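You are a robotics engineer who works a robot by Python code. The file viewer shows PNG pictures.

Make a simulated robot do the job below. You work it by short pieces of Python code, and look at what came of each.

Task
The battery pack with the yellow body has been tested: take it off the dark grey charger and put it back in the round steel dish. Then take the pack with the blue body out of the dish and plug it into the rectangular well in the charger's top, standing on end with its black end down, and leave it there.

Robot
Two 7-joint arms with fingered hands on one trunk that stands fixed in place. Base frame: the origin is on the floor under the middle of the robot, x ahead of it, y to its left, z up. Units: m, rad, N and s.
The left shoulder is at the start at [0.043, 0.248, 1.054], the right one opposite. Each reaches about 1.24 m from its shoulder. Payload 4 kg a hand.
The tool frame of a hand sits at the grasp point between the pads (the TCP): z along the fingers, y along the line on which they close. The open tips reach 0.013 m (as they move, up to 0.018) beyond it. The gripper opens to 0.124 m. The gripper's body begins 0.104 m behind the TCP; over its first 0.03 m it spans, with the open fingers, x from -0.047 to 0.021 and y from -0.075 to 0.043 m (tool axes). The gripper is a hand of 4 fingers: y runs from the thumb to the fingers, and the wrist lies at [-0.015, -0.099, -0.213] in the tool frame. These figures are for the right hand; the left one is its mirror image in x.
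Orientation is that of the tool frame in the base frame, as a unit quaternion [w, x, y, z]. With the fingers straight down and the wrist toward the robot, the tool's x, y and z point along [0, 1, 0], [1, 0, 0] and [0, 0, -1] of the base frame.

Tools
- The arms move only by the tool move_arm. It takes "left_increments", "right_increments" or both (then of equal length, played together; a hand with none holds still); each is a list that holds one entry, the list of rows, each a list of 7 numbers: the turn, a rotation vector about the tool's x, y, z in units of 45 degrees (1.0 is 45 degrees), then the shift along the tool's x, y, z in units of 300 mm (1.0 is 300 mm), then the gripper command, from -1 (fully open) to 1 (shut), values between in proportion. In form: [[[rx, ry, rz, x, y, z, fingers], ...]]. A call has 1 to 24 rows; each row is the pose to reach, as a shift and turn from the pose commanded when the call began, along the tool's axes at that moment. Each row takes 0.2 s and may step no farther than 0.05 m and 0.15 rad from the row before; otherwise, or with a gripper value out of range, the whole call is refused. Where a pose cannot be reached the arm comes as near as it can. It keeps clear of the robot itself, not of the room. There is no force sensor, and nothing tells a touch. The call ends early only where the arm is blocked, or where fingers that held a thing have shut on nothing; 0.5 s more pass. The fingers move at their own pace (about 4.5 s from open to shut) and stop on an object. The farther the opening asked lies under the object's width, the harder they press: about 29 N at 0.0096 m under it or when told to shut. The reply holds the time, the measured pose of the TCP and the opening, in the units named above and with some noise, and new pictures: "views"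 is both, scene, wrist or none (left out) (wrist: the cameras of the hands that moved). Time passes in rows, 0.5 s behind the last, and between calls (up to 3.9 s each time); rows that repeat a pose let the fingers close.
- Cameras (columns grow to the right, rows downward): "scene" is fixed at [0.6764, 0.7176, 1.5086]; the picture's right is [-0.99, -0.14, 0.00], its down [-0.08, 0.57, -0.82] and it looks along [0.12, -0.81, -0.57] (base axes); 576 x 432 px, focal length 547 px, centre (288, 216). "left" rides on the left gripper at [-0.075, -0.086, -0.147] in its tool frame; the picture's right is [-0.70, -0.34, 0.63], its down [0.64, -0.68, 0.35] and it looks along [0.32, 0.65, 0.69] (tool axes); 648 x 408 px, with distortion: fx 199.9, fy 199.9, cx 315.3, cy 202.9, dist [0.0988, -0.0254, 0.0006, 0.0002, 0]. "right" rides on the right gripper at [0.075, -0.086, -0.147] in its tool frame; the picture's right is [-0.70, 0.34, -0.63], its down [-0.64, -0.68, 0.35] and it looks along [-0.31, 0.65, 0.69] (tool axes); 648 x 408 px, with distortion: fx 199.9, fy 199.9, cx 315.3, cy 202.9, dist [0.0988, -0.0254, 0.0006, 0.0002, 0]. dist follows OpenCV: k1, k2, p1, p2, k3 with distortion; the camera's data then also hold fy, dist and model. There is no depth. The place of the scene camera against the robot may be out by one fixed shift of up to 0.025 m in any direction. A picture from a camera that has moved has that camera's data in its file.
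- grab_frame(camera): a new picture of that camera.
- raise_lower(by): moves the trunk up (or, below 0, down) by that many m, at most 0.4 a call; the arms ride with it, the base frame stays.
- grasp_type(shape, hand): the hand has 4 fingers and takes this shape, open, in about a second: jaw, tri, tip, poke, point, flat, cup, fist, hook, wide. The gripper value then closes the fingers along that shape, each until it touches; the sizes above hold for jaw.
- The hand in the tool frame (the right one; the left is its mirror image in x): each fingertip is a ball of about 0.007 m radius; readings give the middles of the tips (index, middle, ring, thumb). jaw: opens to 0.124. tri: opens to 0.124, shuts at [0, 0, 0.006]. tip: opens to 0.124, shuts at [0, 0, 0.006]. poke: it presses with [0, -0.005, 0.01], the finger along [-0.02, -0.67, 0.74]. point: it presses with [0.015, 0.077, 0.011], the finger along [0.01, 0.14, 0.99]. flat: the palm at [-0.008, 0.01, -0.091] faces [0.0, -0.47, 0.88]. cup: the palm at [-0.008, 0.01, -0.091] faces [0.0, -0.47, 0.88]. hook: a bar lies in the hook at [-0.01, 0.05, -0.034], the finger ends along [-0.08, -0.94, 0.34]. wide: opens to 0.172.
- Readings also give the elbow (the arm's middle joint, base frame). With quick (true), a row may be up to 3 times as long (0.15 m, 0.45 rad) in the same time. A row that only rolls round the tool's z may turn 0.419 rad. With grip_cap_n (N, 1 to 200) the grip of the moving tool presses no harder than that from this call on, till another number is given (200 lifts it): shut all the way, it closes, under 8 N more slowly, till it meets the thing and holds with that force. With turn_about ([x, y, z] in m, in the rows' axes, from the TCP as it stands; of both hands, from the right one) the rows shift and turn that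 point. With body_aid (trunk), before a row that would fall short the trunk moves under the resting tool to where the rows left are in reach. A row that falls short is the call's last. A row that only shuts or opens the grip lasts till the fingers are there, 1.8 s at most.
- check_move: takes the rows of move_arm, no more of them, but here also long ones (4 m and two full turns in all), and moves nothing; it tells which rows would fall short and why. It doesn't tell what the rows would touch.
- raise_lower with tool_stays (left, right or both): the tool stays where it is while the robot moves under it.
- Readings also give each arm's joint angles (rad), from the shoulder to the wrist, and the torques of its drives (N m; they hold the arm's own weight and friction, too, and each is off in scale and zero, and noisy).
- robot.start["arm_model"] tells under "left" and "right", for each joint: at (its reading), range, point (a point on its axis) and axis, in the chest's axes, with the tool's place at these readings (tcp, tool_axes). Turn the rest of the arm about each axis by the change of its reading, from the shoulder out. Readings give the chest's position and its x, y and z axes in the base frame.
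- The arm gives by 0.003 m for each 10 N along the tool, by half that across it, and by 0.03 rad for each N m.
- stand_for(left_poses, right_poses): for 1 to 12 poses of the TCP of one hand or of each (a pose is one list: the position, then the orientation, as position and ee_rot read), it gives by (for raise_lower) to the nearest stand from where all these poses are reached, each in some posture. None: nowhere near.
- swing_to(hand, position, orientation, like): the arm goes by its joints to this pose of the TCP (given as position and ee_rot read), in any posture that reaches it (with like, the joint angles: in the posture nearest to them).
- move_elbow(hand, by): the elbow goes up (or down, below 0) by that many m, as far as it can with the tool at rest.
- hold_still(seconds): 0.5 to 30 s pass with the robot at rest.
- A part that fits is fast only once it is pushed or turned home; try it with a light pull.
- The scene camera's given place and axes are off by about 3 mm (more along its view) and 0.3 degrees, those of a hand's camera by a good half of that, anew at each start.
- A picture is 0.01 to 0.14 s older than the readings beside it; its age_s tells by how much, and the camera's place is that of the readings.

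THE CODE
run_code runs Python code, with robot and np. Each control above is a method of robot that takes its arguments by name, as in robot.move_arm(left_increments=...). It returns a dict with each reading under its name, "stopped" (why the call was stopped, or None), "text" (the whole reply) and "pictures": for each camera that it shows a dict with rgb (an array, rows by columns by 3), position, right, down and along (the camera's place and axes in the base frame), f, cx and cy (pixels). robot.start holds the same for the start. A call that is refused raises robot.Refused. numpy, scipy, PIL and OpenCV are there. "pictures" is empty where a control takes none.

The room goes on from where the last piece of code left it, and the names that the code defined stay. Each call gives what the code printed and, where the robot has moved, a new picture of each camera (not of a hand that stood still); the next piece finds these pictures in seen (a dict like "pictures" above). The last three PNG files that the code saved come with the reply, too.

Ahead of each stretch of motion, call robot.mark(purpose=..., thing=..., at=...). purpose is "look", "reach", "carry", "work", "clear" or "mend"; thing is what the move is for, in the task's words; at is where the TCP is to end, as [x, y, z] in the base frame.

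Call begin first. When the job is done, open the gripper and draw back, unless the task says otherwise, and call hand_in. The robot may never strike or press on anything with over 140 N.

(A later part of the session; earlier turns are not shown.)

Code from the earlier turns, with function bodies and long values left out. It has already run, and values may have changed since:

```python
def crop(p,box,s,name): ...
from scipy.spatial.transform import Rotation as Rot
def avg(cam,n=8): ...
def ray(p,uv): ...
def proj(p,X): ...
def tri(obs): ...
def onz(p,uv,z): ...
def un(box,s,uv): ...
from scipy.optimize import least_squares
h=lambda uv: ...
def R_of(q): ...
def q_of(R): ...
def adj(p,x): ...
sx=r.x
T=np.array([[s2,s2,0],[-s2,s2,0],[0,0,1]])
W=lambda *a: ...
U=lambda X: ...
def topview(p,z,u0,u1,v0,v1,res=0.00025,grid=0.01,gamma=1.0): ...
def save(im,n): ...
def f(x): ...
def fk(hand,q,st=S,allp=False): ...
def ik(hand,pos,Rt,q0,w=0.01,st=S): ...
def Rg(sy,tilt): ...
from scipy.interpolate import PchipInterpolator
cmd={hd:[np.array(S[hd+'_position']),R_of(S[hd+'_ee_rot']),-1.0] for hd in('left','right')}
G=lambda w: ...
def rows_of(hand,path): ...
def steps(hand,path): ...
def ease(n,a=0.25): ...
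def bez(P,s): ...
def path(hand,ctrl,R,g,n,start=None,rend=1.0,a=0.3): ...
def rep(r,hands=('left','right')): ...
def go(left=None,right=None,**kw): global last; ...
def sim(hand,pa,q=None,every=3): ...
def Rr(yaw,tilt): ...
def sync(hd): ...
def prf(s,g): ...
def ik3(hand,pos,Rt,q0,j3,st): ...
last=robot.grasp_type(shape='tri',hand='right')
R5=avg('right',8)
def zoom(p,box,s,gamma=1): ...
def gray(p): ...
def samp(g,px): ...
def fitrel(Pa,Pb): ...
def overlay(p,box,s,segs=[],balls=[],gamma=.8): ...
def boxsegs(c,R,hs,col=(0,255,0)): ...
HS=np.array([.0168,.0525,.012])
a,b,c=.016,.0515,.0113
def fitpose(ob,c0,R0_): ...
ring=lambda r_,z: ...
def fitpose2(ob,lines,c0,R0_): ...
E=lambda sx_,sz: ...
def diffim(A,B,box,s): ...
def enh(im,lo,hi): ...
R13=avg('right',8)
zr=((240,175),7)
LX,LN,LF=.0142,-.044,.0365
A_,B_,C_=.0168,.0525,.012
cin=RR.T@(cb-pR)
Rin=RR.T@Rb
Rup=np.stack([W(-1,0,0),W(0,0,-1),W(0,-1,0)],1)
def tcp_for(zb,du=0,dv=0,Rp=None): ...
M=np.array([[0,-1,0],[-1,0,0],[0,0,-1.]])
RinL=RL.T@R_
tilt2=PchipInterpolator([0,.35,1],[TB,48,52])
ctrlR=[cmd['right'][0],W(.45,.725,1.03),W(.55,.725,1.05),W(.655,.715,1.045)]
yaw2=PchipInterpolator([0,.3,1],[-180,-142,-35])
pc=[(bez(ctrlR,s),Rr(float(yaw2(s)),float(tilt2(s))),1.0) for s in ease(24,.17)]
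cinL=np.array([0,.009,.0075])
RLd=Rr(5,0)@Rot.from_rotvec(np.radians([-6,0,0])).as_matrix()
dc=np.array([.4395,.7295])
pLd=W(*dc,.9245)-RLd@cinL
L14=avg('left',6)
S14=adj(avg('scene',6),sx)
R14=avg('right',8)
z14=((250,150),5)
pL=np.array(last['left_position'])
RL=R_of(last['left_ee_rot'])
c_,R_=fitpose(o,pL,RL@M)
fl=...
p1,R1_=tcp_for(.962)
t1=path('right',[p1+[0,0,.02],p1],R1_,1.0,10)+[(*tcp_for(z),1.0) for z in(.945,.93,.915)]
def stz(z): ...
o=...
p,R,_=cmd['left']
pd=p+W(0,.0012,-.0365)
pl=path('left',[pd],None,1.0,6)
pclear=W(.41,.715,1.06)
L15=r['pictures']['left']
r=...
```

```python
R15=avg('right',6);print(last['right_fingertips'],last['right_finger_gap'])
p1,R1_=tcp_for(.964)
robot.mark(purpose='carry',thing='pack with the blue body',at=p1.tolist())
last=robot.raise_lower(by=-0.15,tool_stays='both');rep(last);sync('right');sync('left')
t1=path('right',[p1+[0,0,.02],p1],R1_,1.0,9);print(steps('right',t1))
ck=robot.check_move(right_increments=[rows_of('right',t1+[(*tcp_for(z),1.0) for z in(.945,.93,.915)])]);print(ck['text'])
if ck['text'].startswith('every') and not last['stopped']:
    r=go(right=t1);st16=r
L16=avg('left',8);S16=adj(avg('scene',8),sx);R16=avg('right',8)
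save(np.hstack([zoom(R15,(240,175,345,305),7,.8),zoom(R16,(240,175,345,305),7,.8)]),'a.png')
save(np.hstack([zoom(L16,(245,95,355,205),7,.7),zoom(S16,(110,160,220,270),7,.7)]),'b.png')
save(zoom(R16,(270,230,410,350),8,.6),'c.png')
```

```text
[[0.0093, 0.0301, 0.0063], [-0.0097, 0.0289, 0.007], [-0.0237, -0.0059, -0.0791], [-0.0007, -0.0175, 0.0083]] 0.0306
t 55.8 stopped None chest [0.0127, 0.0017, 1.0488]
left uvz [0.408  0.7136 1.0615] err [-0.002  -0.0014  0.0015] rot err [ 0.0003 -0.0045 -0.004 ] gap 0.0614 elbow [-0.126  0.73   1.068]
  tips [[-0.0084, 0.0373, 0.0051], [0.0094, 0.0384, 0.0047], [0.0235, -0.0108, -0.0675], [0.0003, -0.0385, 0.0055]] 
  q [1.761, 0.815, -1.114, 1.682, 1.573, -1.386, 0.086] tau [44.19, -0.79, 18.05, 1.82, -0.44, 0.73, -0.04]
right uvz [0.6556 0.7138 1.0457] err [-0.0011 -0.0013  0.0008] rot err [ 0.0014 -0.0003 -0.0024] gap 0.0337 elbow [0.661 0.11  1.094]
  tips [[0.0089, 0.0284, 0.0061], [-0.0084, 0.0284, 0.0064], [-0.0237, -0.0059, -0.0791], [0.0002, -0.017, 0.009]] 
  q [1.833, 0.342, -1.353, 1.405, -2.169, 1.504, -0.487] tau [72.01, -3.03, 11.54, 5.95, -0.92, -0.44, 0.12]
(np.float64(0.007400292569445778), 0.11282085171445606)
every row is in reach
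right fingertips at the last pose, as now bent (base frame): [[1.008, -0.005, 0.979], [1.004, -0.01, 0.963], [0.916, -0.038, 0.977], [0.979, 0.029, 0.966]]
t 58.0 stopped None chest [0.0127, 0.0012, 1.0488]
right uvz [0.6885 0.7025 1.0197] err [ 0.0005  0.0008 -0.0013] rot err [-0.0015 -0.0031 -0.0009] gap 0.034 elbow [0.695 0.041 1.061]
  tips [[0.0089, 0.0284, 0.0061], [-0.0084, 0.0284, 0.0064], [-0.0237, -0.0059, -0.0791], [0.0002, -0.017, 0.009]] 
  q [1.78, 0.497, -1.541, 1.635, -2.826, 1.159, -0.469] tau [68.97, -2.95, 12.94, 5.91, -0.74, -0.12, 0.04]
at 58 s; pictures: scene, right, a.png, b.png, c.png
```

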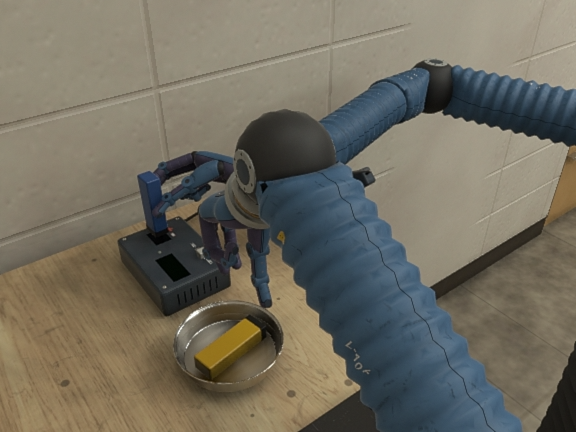

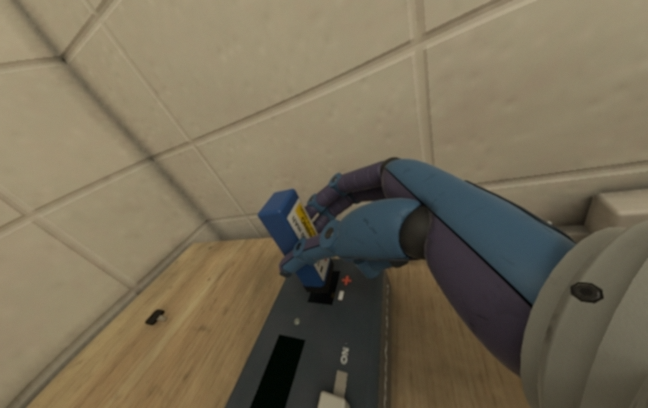

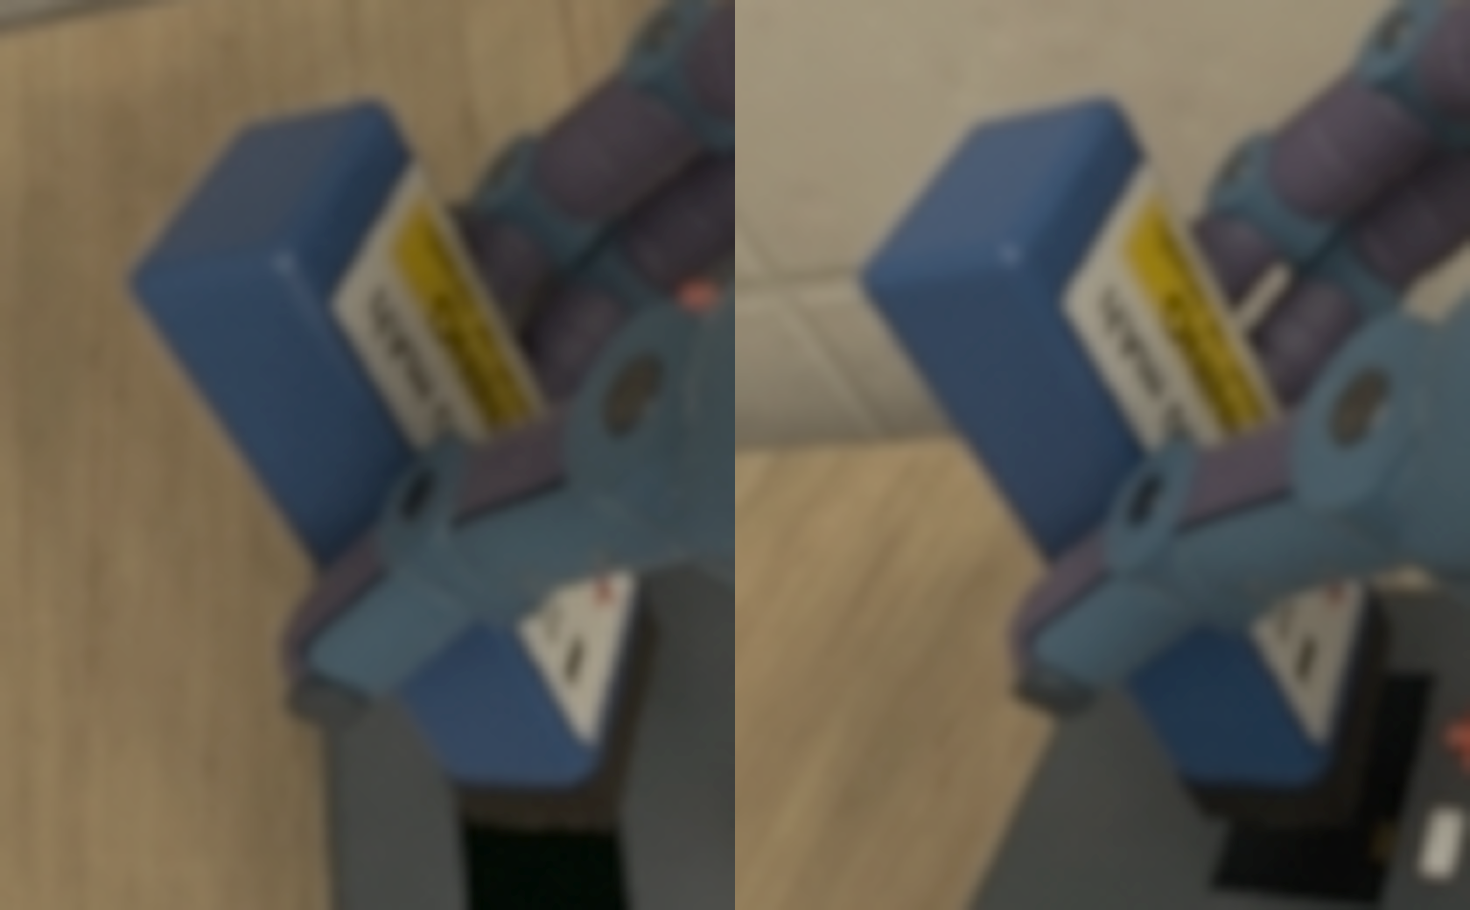

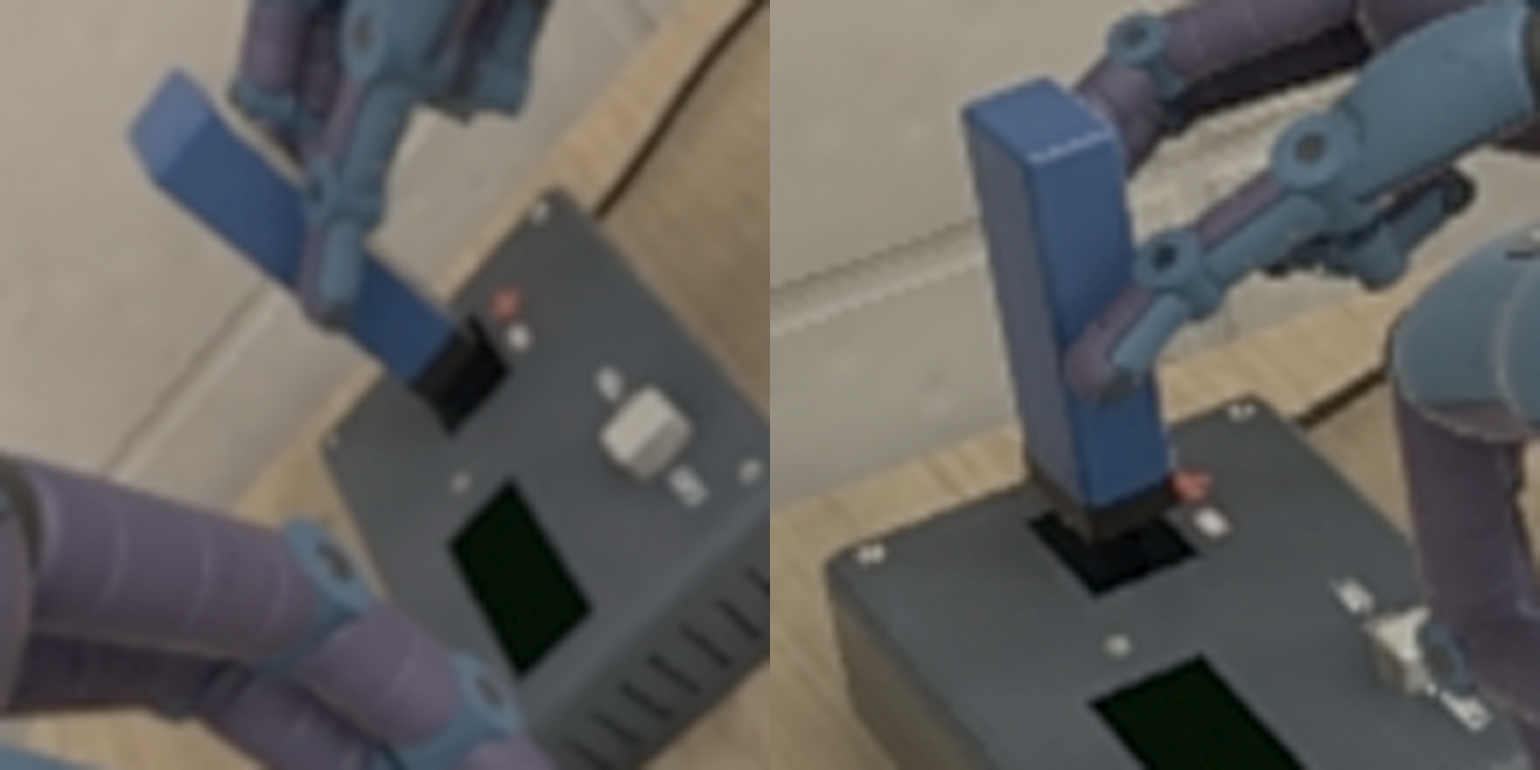

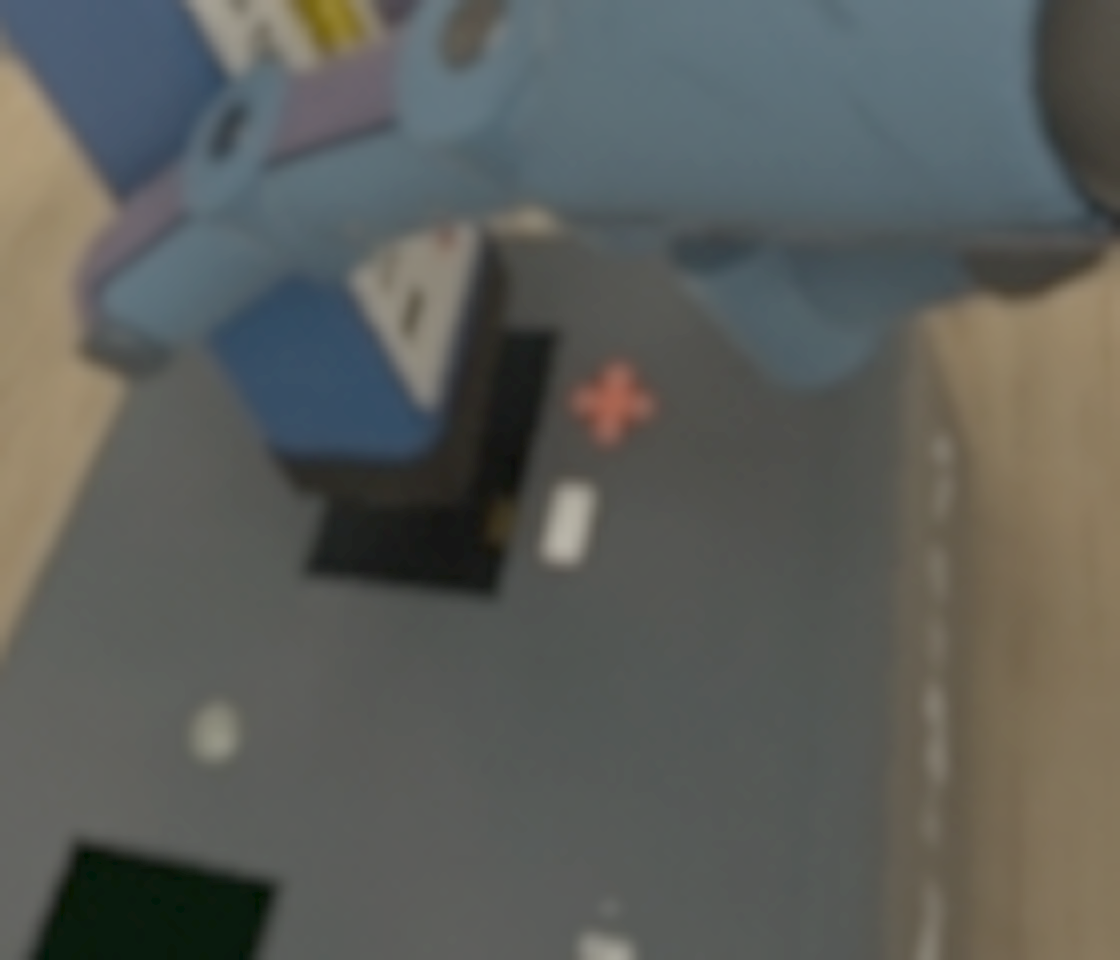

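```python
zc=((270,230),8);zl=((245,95),7);zs=((110,160),7)
CM={'wFL':(.6778,.7230),'wNL':(.6778,.6956),'wNR':(.7152,.6956),'wFR':(.7152,.7230),'plus':(.7047,.685),'minus':(.688,.688),'led':(.654,.727),'dFR':(.640,.741),'dNR':(.640,.7135),'dFL':(.579,.741),'dNL':(.579,.7135),'sFR':(.7257,.7585),'sNR':(.7255,.660),'sNL':(.5765,.660)}
oR={k:un(*zc,v) for k,v in dict(wFL=(300,576),wNL=(497,599),wNR=(559,329),plus=(613,403),minus=(568,523),led=(215,732),dFR=(76,834),dNR=(281,883)).items()}
oL={k:un(*zl,v) for k,v in dict(wFL=(452,438),wNL=(512,373),plus=(506,303),minus=(517,336),led=(460,482),dFR=(446,544),dNR=(512,476),dFL=(523,679),dNL=(593,607),sFR=(333,443),sNR=(540,209),sNL=(751,469)).items()}
oS={k:un(*zs,(v[0]-770,v[1])) for k,v in dict(wFL=(1095,598),wNL=(1201,555),wFR=(1026,524),plus=(1190,486),minus=(1211,522),led=(1117,644),dFR=(1088,703),dNR=(1201,654),sFR=(871,553),sNR=(1241,411)).items()}
z5=((130,180),7)
o5={k:un(*z5,v) for k,v in dict(wFL=(366,406),wNL=(478,388),wNR=(496,242),wFR=(388,260),plus=(528,277),minus=(509,344),led=(335,489),dFR=(267,555),dNR=(387,539),dFL=(211,865),dNL=(338,845),sFR=(262,243),sNR=(629,187),sNL=(571,818)).items()}
keys=list(CM);cams=[(R16,oR),(L16,oL),(S16,oS),(R5,o5)]
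def f(x):
    Pm={k:W(*(np.array(CM[k])+x[24+2*i:26+2*i]),.949) for i,k in enumerate(keys)};e=[]
    for j,(p,o) in enumerate(cams):
        q=adj(p,x[6*j:6*j+6]);e+=[(proj(q,Pm[k])[0]-uv)/.35 for k,uv in o.items()];e+=[x[6*j:6*j+3]/.002,x[6*j+3:6*j+6]/.004]
    e.append(x[24:]/np.repeat([.0003 if k[0]=='w' else .002 for k in keys],2));return np.concatenate(e)
rr_=least_squares(f,np.zeros(24+2*len(keys)));x=rr_.x;print(rr_.fun.std(),x[:24].reshape(4,6))
CM2={k:np.array(CM[k])+x[24+2*i:26+2*i] for i,k in enumerate(keys)};print(CM2)
Ra,La,Sa=[adj(cams[j][0],x[6*j:6*j+6]) for j in range(3)];xR,xL,xS=x[:6],x[6:12],x[12:18]
obR=[(Ra,un(*zr,(1146-735,160)),(-LX,LN,C_)),(Ra,un(*zr,(1060-735,303)),(LX,LN,C_)),(Ra,un(*zc,(431,414)),(LX,LF,C_)),(Ra,un(*zc,(461,510)),(A_,B_,C_)),(Ra,un(*zc,(299,492)),(A_,B_,-C_)),(Ra,un(*zc,(270,454)),(A_,.0425,-C_)),(Ra,un(*zr,(860-735,275)),(a,-b,-c)),(Ra,un(*zr,(975-735,126)),(-a,-b,-c)),(Ra,un(*zr,(1111-735,94)),(-a,-b,c))]
obS=[(Sa,un(*zs,(u_-770,v_)),m) for (u_,v_),m in [((962,108),(-a,-b,-c)),((1047,76),(-a,-b,c)),((1117,128),(a,-b,c)),((1028,163),(a,-b,-c)),((1089,513),(A_,.0425,-C_)),((1175,476),(A_,.0425,C_)),((1026,452),(-A_,.0425,-C_)),((1094,546),(A_,B_,-C_))]]
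obL=[(La,un(*zl,uv),m) for uv,m in [((128,135),(-a,-b,-c)),((177,68),(-a,-b,c)),((213,108),(a,-b,c)),((156,183),(a,-b,-c)),((408,388),(A_,.0425,-C_)),((461,327),(A_,.0425,C_))]]
p16=np.array(st16['right_position']);R16_=R_of(st16['right_ee_rot'])
for o in(obR,obS+obL,obR+obS+obL):
    cb,Rb=fitpose(o,p16+R16_@cin,R16_@Rin);print('bottom',U(cb+Rb[:,1]*B_),'rot',np.degrees(U(Rot.from_matrix(Rb@Rup.T).as_rotvec())))
sg=boxsegs(cb,Rb,HS)+boxsegs(W(.6965,.7093,.949),T,np.array([.0187,.0137,0]),(255,0,255))
save(np.hstack([overlay(Ra,(250,180,360,315),7,sg,gamma=.6),overlay(Sa,(125,160,195,255),10,sg,gamma=.6)[:945]]),'a.png')
o_,d_=ray(Ra,un(*zc,(500,522)));print([U(onz(Ra,un(*zc,(500,522)),z)) for z in(.93,.92,.91)])
```

```text
0.5637702437794445 [[ 0.0005 -0.001  -0.0013 -0.0018  0.001   0.0004]
 [-0.0003  0.0014 -0.0004  0.001  -0.0008 -0.0006]
 [ 0.0001 -0.      0.0001 -0.0001 -0.0003 -0.0001]
 [ 0.0001  0.0001 -0.0009 -0.0004 -0.0007  0.0011]]
{'wFL': array([0.6775, 0.7232]), 'wNL': array([0.6776, 0.6954]), 'wNR': array([0.7155, 0.6954]), 'wFR': array([0.7152, 0.7231]), 'plus': array([0.7047, 0.6851]), 'minus': array([0.6878, 0.688 ]), 'led': array([0.6576, 0.7276]), 'dFR': array([0.644 , 0.7418]), 'dNR': array([0.6438, 0.7128]), 'dFL': array([0.5787, 0.7409]), 'dNL': array([0.5792, 0.713 ]), 'sFR': array([0.7255, 0.7587]), 'sNR': array([0.7256, 0.66  ]), 'sNL': array([0.5773, 0.6603])}
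res [-0.1 -1.  -0.4 -0.7 -0.7 -0.7  0.7 -0.2 -0.1  0.8 -0.3 -0.3 -0.8  1.2
  0.3  0.3  1.4  0.5]
bottom [0.6982 0.7085 0.9604] rot [-0.3979  0.4152  1.8389]
res [-0.4  0.4  0.4  0.3  0.2  0.6 -0.1  0.4 -0.1  0.1  0.6 -0.2 -0.8 -0.1
  0.1  0.3  0.  -0.   0.3 -0.6 -0.7 -0.3 -0.4 -0.5  0.  -0.1  0.  -0.2]
bottom [0.699  0.7087 0.9595] rot [0.0139 0.9444 2.9138]
res [-0.  -1.  -0.  -0.8 -0.7 -0.8  0.7 -0.3 -0.2  0.9 -0.4 -0.2 -0.5  1.2
  0.3  0.4  1.5  0.5 -0.2  0.3  0.6  0.3  0.3  0.7 -0.1  0.6 -0.   0.
  0.7 -0.2 -0.6 -0.4  0.1  0.2 -0.3  0.1 -0.  -0.5 -1.1  0.1 -0.8 -0.1
 -0.2  0.  -0.1 -0.1]
bottom [0.6982 0.7088 0.9604] rot [-0.2215  0.4645  2.3737]
[array([0.6976, 0.7068, 0.93  ]), array([0.7031, 0.7119, 0.92  ]), array([0.7087, 0.7171, 0.91  ])]
at 58 s; pictures: a.png
```

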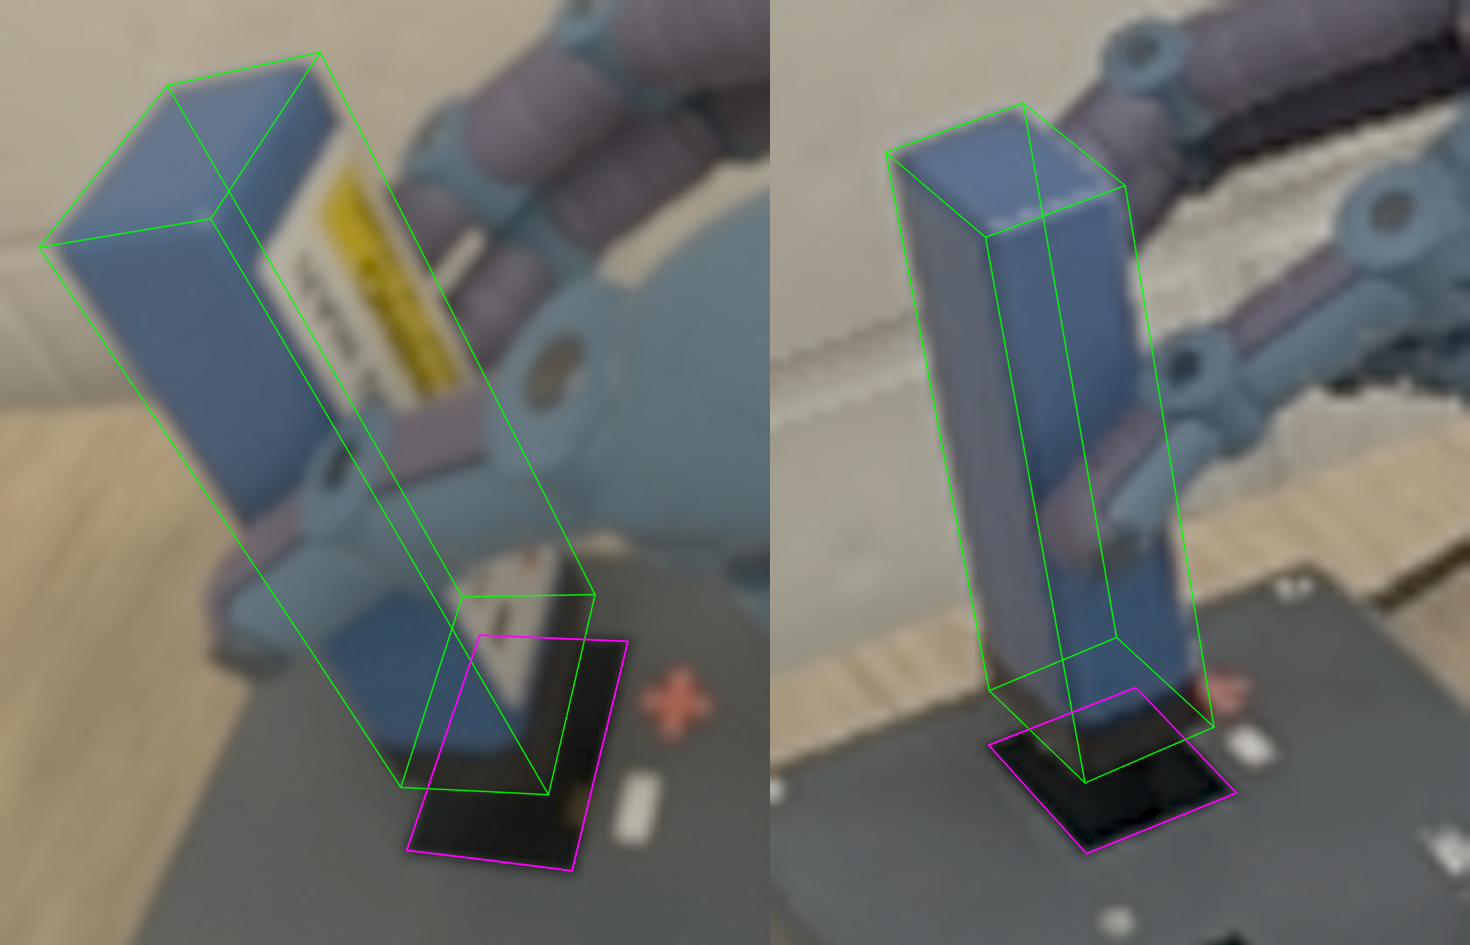

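```python
sync('right')
cin=R16_.T@(cb+W(.0002,0,0)-p16);Rin=R16_.T@Rb;wc=np.array([.6965,.7093])
robot.mark(purpose='carry',thing='pack with the blue body',at=tcp_for(.921)[0].tolist())
p2,R2_=tcp_for(.9515)
r=go(right=path('right',[p2+[0,0,.004],p2],R2_,1.0,4));st17=r
L17=adj(avg('left',8),xL);S17=adj(adj(avg('scene',8),sx),xS);R17=avg('right',8)
p=np.array(r['right_position']);R=R_of(r['right_ee_rot'])
sg=boxsegs(p+R@cin,R@Rin,HS)+boxsegs(W(.6965,.7093,.949),T,np.array([.019,.014,0]),(255,0,255))
Ra=adj(R17,xR)
save(np.hstack([zoom(Ra,(290,245,360,315),11,.55),overlay(Ra,(290,245,360,315),11,sg,gamma=.55)]),'a.png')
save(np.hstack([zoom(S17,(135,210,185,260),15,.55),zoom(L17,(285,130,335,180),15,.55)]),'b.png')
```

```text
t 59.3 stopped None chest [0.0127, 0.0012, 1.0488]
right uvz [0.6846 0.7032 1.011 ] err [-0.0013 -0.      0.0003] rot err [-0.0028  0.0037  0.0026] gap 0.0316 elbow [0.691 0.046 1.052]
  tips [[0.008, 0.0301, 0.0063], [-0.0104, 0.0278, 0.0053], [-0.0237, -0.0059, -0.0791], [0.0002, -0.018, 0.0079]] 
  q [1.77, 0.482, -1.546, 1.639, -2.855, 1.211, -0.44] tau [69.22, -3.88, 12.86, 5.91, -1.18, -0.12, 0.08]
at 59 s; pictures: scene, right, a.png, b.png
```

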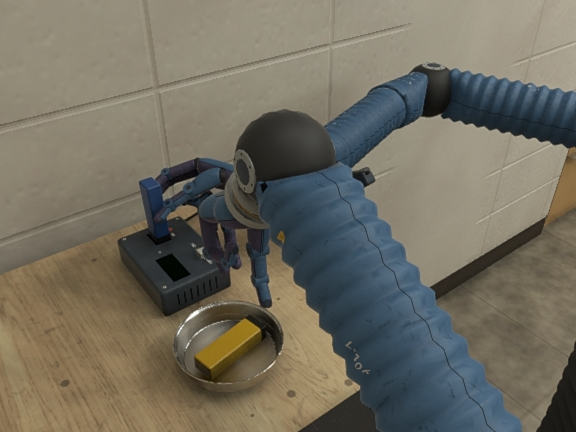

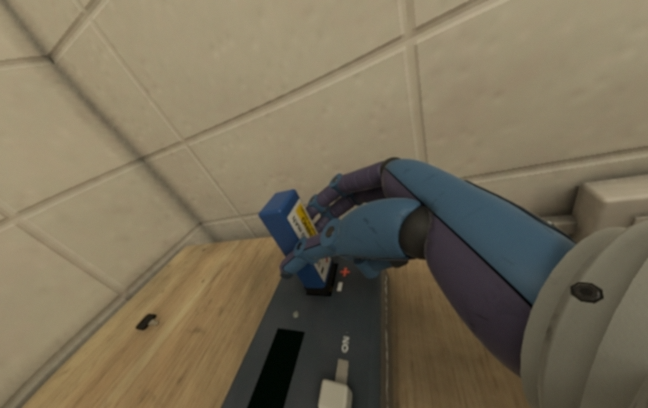

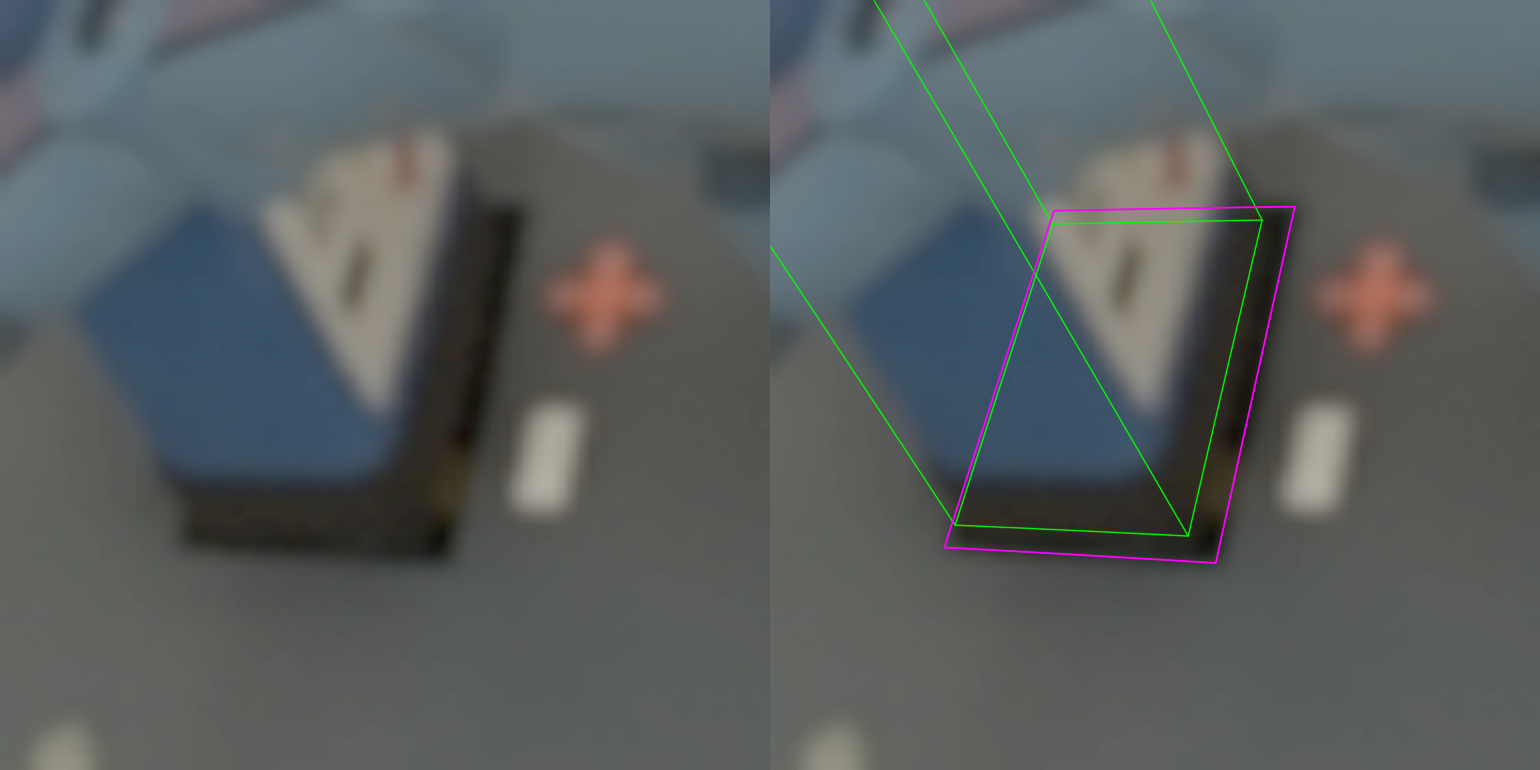

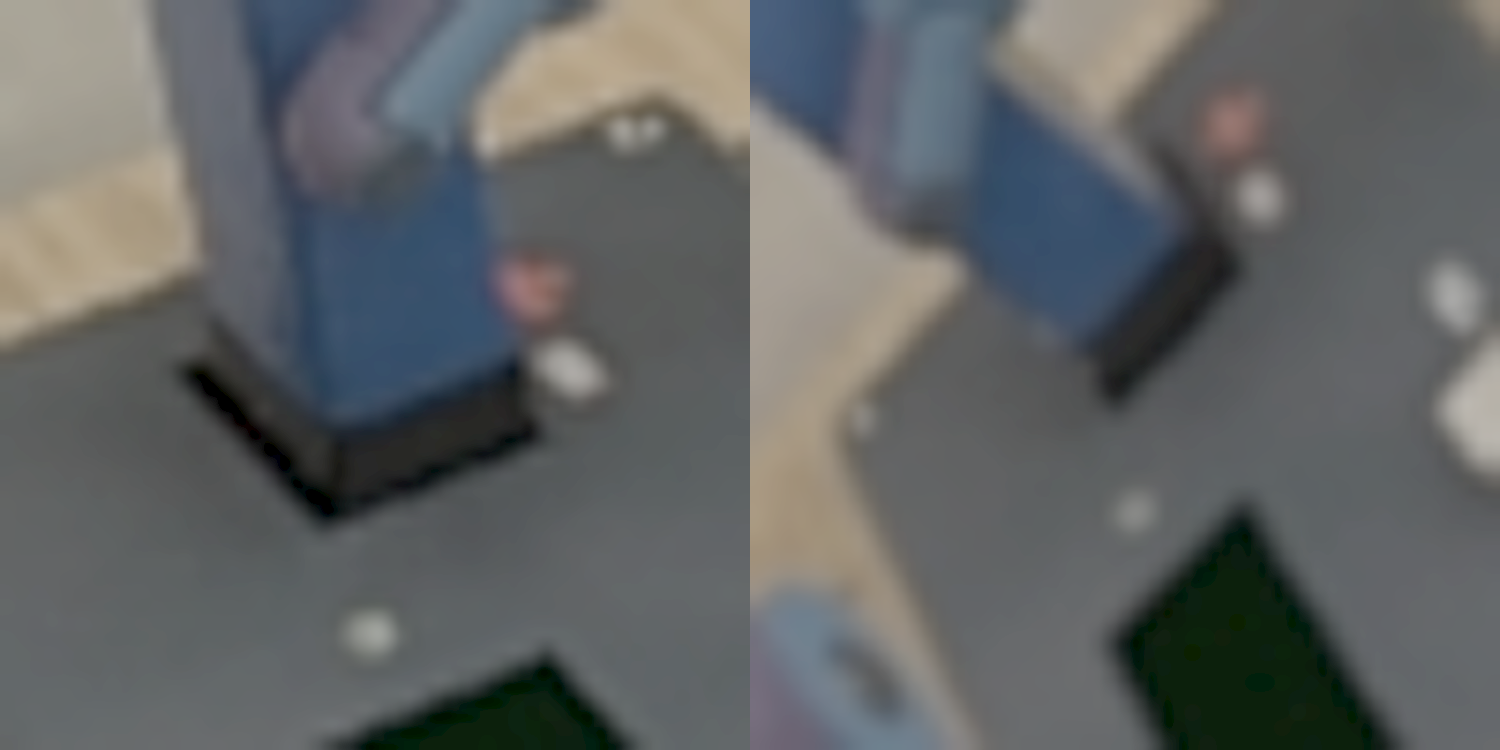

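```python
zc=((290,245),11);zs=((135,210),15);zl=((285,130),15)
def reg(p,o):
    f=lambda x:np.r_[np.concatenate([(proj(adj(p,x),W(*CM2[k],.949))[0]-uv)/.3 for k,uv in o.items()]),x[:3]/.001,x[3:]/.003]
    return adj(p,least_squares(f,np.zeros(6)).x)
Ra=reg(adj(R17,xR),{k:un(*zc,v) for k,v in dict(wFL=(178,548),wNL=(452,565),wNR=(528,203),plus=(605,297),minus=(548,460),led=(62,755)).items()})
Sa=reg(S17,{k:un(*zs,v) for k,v in dict(wFL=(326,528),wNL=(550,436),wFR=(175,370),minus=(571,370),led=(371,633),sNR=(634,131)).items()})
for k,rr2,ss,nom in [('boundary FL',(168,480),(335,432),(-A_,C_)),('boundary NL',(398,485),(522,358),(-A_,-C_))]:
    X_,e=tri([(Ra,un(*zc,rr2)),(Sa,un(*zs,ss))]);print(k,U(X_)-np.r_[wc+nom,.959],e)
print(U(onz(Ra,un(*zc,(383,424)),.9515+.016))-np.r_[wc+(-LX,-C_),0])
print(U(p+R@(cin+Rin[:,1]*B_))-np.r_[wc,.949])
save(diffim(R16,R17,(240,175,350,305),7),'a.png')
```

```text
boundary FL [-0.002  -0.0017  0.0013] [0.0006, 0.0006]
boundary NL [-0.0013 -0.0006  0.0007] [0.0005, 0.0005]
[-0.0039 -0.0024  0.9675]
[-0.0016 -0.0002  0.0027]
at 59 s; pictures: a.png
```

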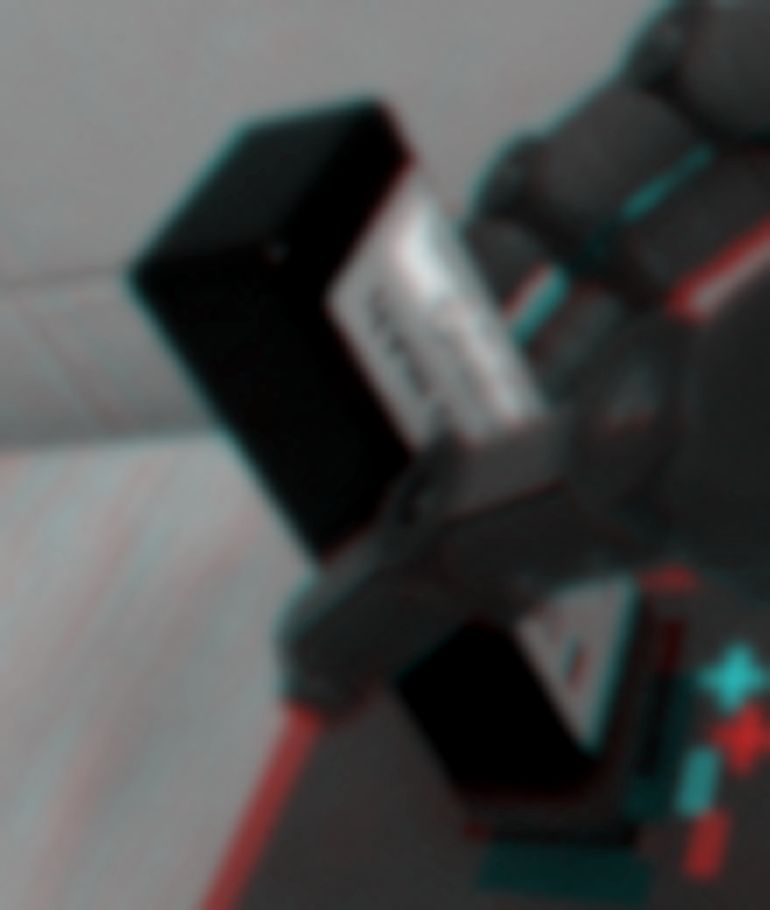

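```python
p,R,_=cmd['right']
robot.mark(purpose='work',thing='pack with the blue body',at=(p+W(.002,.001,-.031)).tolist())
r=go(right=[(p+W(.002,.001,dz),R,1.0) for dz in(-.0005,-.002,-.0045,-.008,-.012,-.0155,-.017)]);st18=r
L18=adj(avg('left',6),xL);S18=adj(adj(avg('scene',6),sx),xS);R18=avg('right',6)
save(np.hstack([diffim(R17,R18,(240,175,350,305),7),zoom(R18,(280,200,390,330),7,.6)]),'a.png')
save(np.hstack([zoom(S18,(120,165,220,265),8,.6),zoom(L18,(250,90,350,190),8,.6)]),'b.png')
```

```text
t 61.2 stopped None chest [0.0136, 0.0021, 1.0466]
right uvz [0.6864 0.7058 0.9936] err [-0.0015  0.0015 -0.0001] rot err [-0.0027  0.0042  0.0053] gap 0.0335 elbow [0.692 0.05  1.059]
  tips [[0.0082, 0.0293, 0.0062], [-0.0104, 0.0278, 0.0053], [-0.0237, -0.0059, -0.0791], [-0.0007, -0.017, 0.0075]] 
  q [1.791, 0.482, -1.6, 1.634, -2.857, 1.194, -0.393] tau [68.98, -3.76, 12.94, 6.09, -1.29, -0.02, 0.13]
at 61 s; pictures: scene, right, a.png, b.png
```

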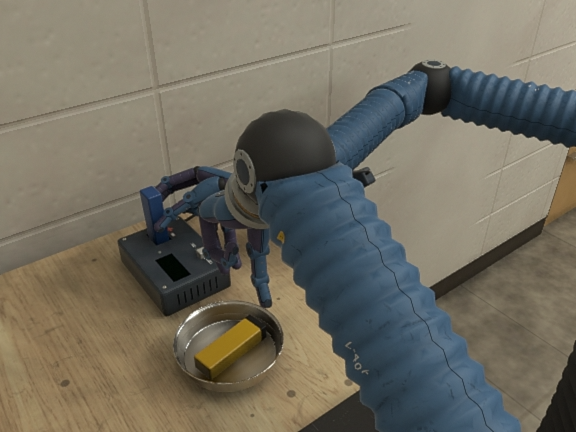

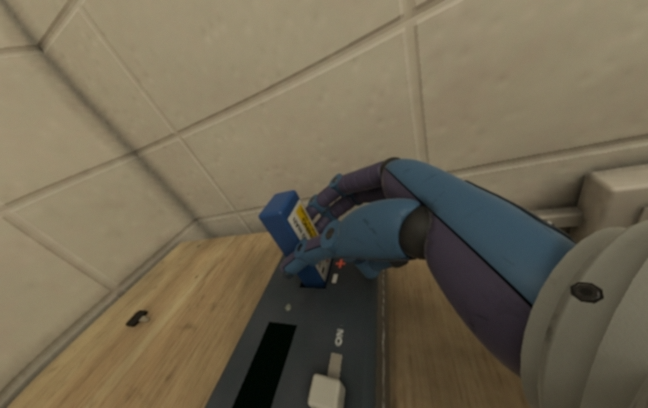

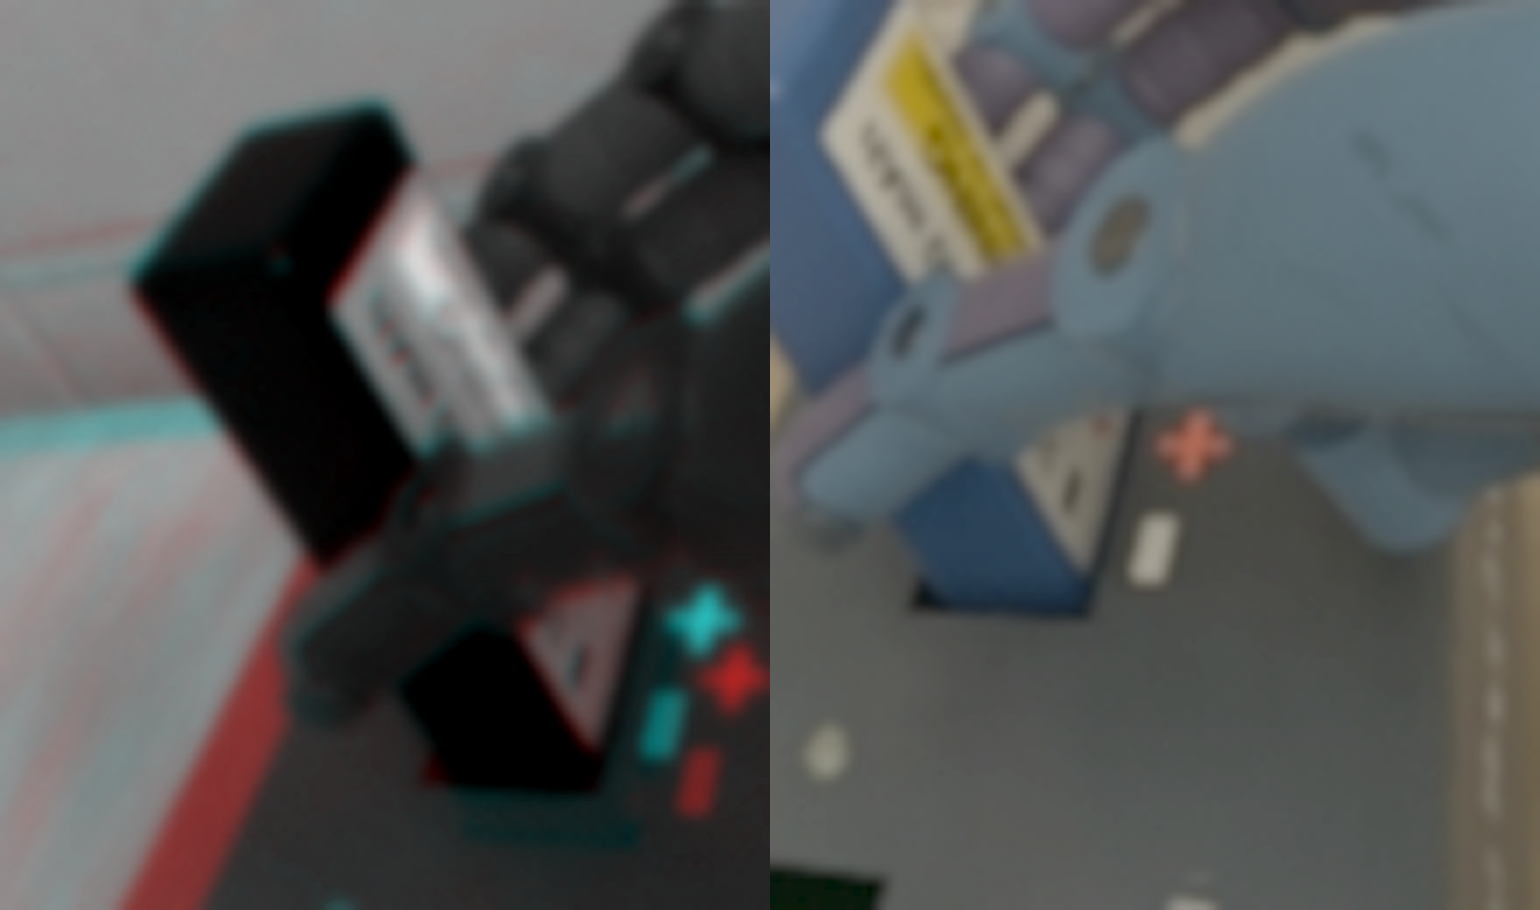

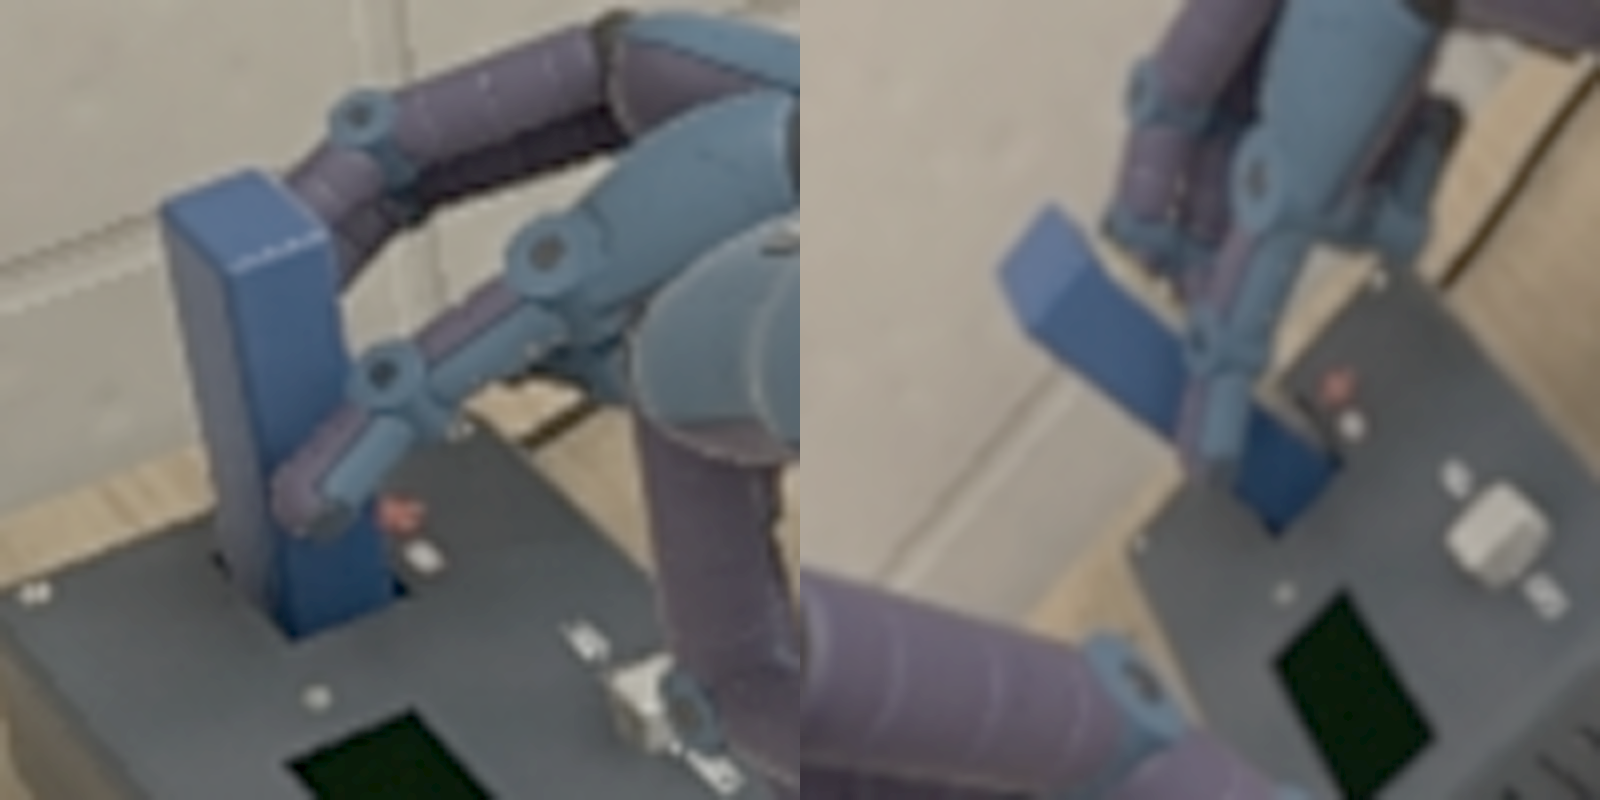

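```python
def jac(hand,r):
    q=np.array(r[hand+'_joint angles']);p0,_=fk(hand,q,r)
    return np.array([(fk(hand,q+1e-4*np.eye(7)[i],r)[0]-p0)/1e-4 for i in range(7)])
def force(r,r0,hand='right'):
    return U(np.linalg.lstsq(jac(hand,r),np.array(r[hand+'_joint torques'])-np.array(r0[hand+'_joint torques']),rcond=None)[0]).round(1)
p,R,_=cmd['right']
r=go(right=[(p+W(.0005,0,dz),R,1.0) for dz in(-.002,-.005,-.008,-.011,-.0135,-.015)]);st19=r;print(force(r,st18))
L19=adj(avg('left',6),xL);S19=adj(adj(avg('scene',6),sx),xS);R19=avg('right',6)
save(np.hstack([diffim(R18,R19,(240,175,350,305),7),zoom(R19,(280,200,390,330),7,.6)]),'a.png')
save(np.hstack([zoom(S19,(120,165,220,265),8,.6),zoom(L19,(250,90,350,190),8,.6)]),'b.png')
```

```text
t 62.8 stopped None chest [0.0132, 0.0012, 1.0472]
right uvz [0.6879 0.7046 0.9791] err [-0.0004  0.0004  0.0004] rot err [0.0003 0.004  0.004 ] gap 0.0338 elbow [0.694 0.049 1.071]
  tips [[0.0082, 0.0293, 0.0062], [-0.0104, 0.0278, 0.0053], [-0.0237, -0.0059, -0.0791], [-0.0023, -0.0171, 0.0075]] 
  q [1.817, 0.48, -1.667, 1.634, -2.859, 1.178, -0.335] tau [69.08, -3.28, 12.85, 5.5, -1.13, -0.06, 0.04]
[ 0.9  0.6 -0. ]
at 63 s; pictures: scene, right, a.png, b.png
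```

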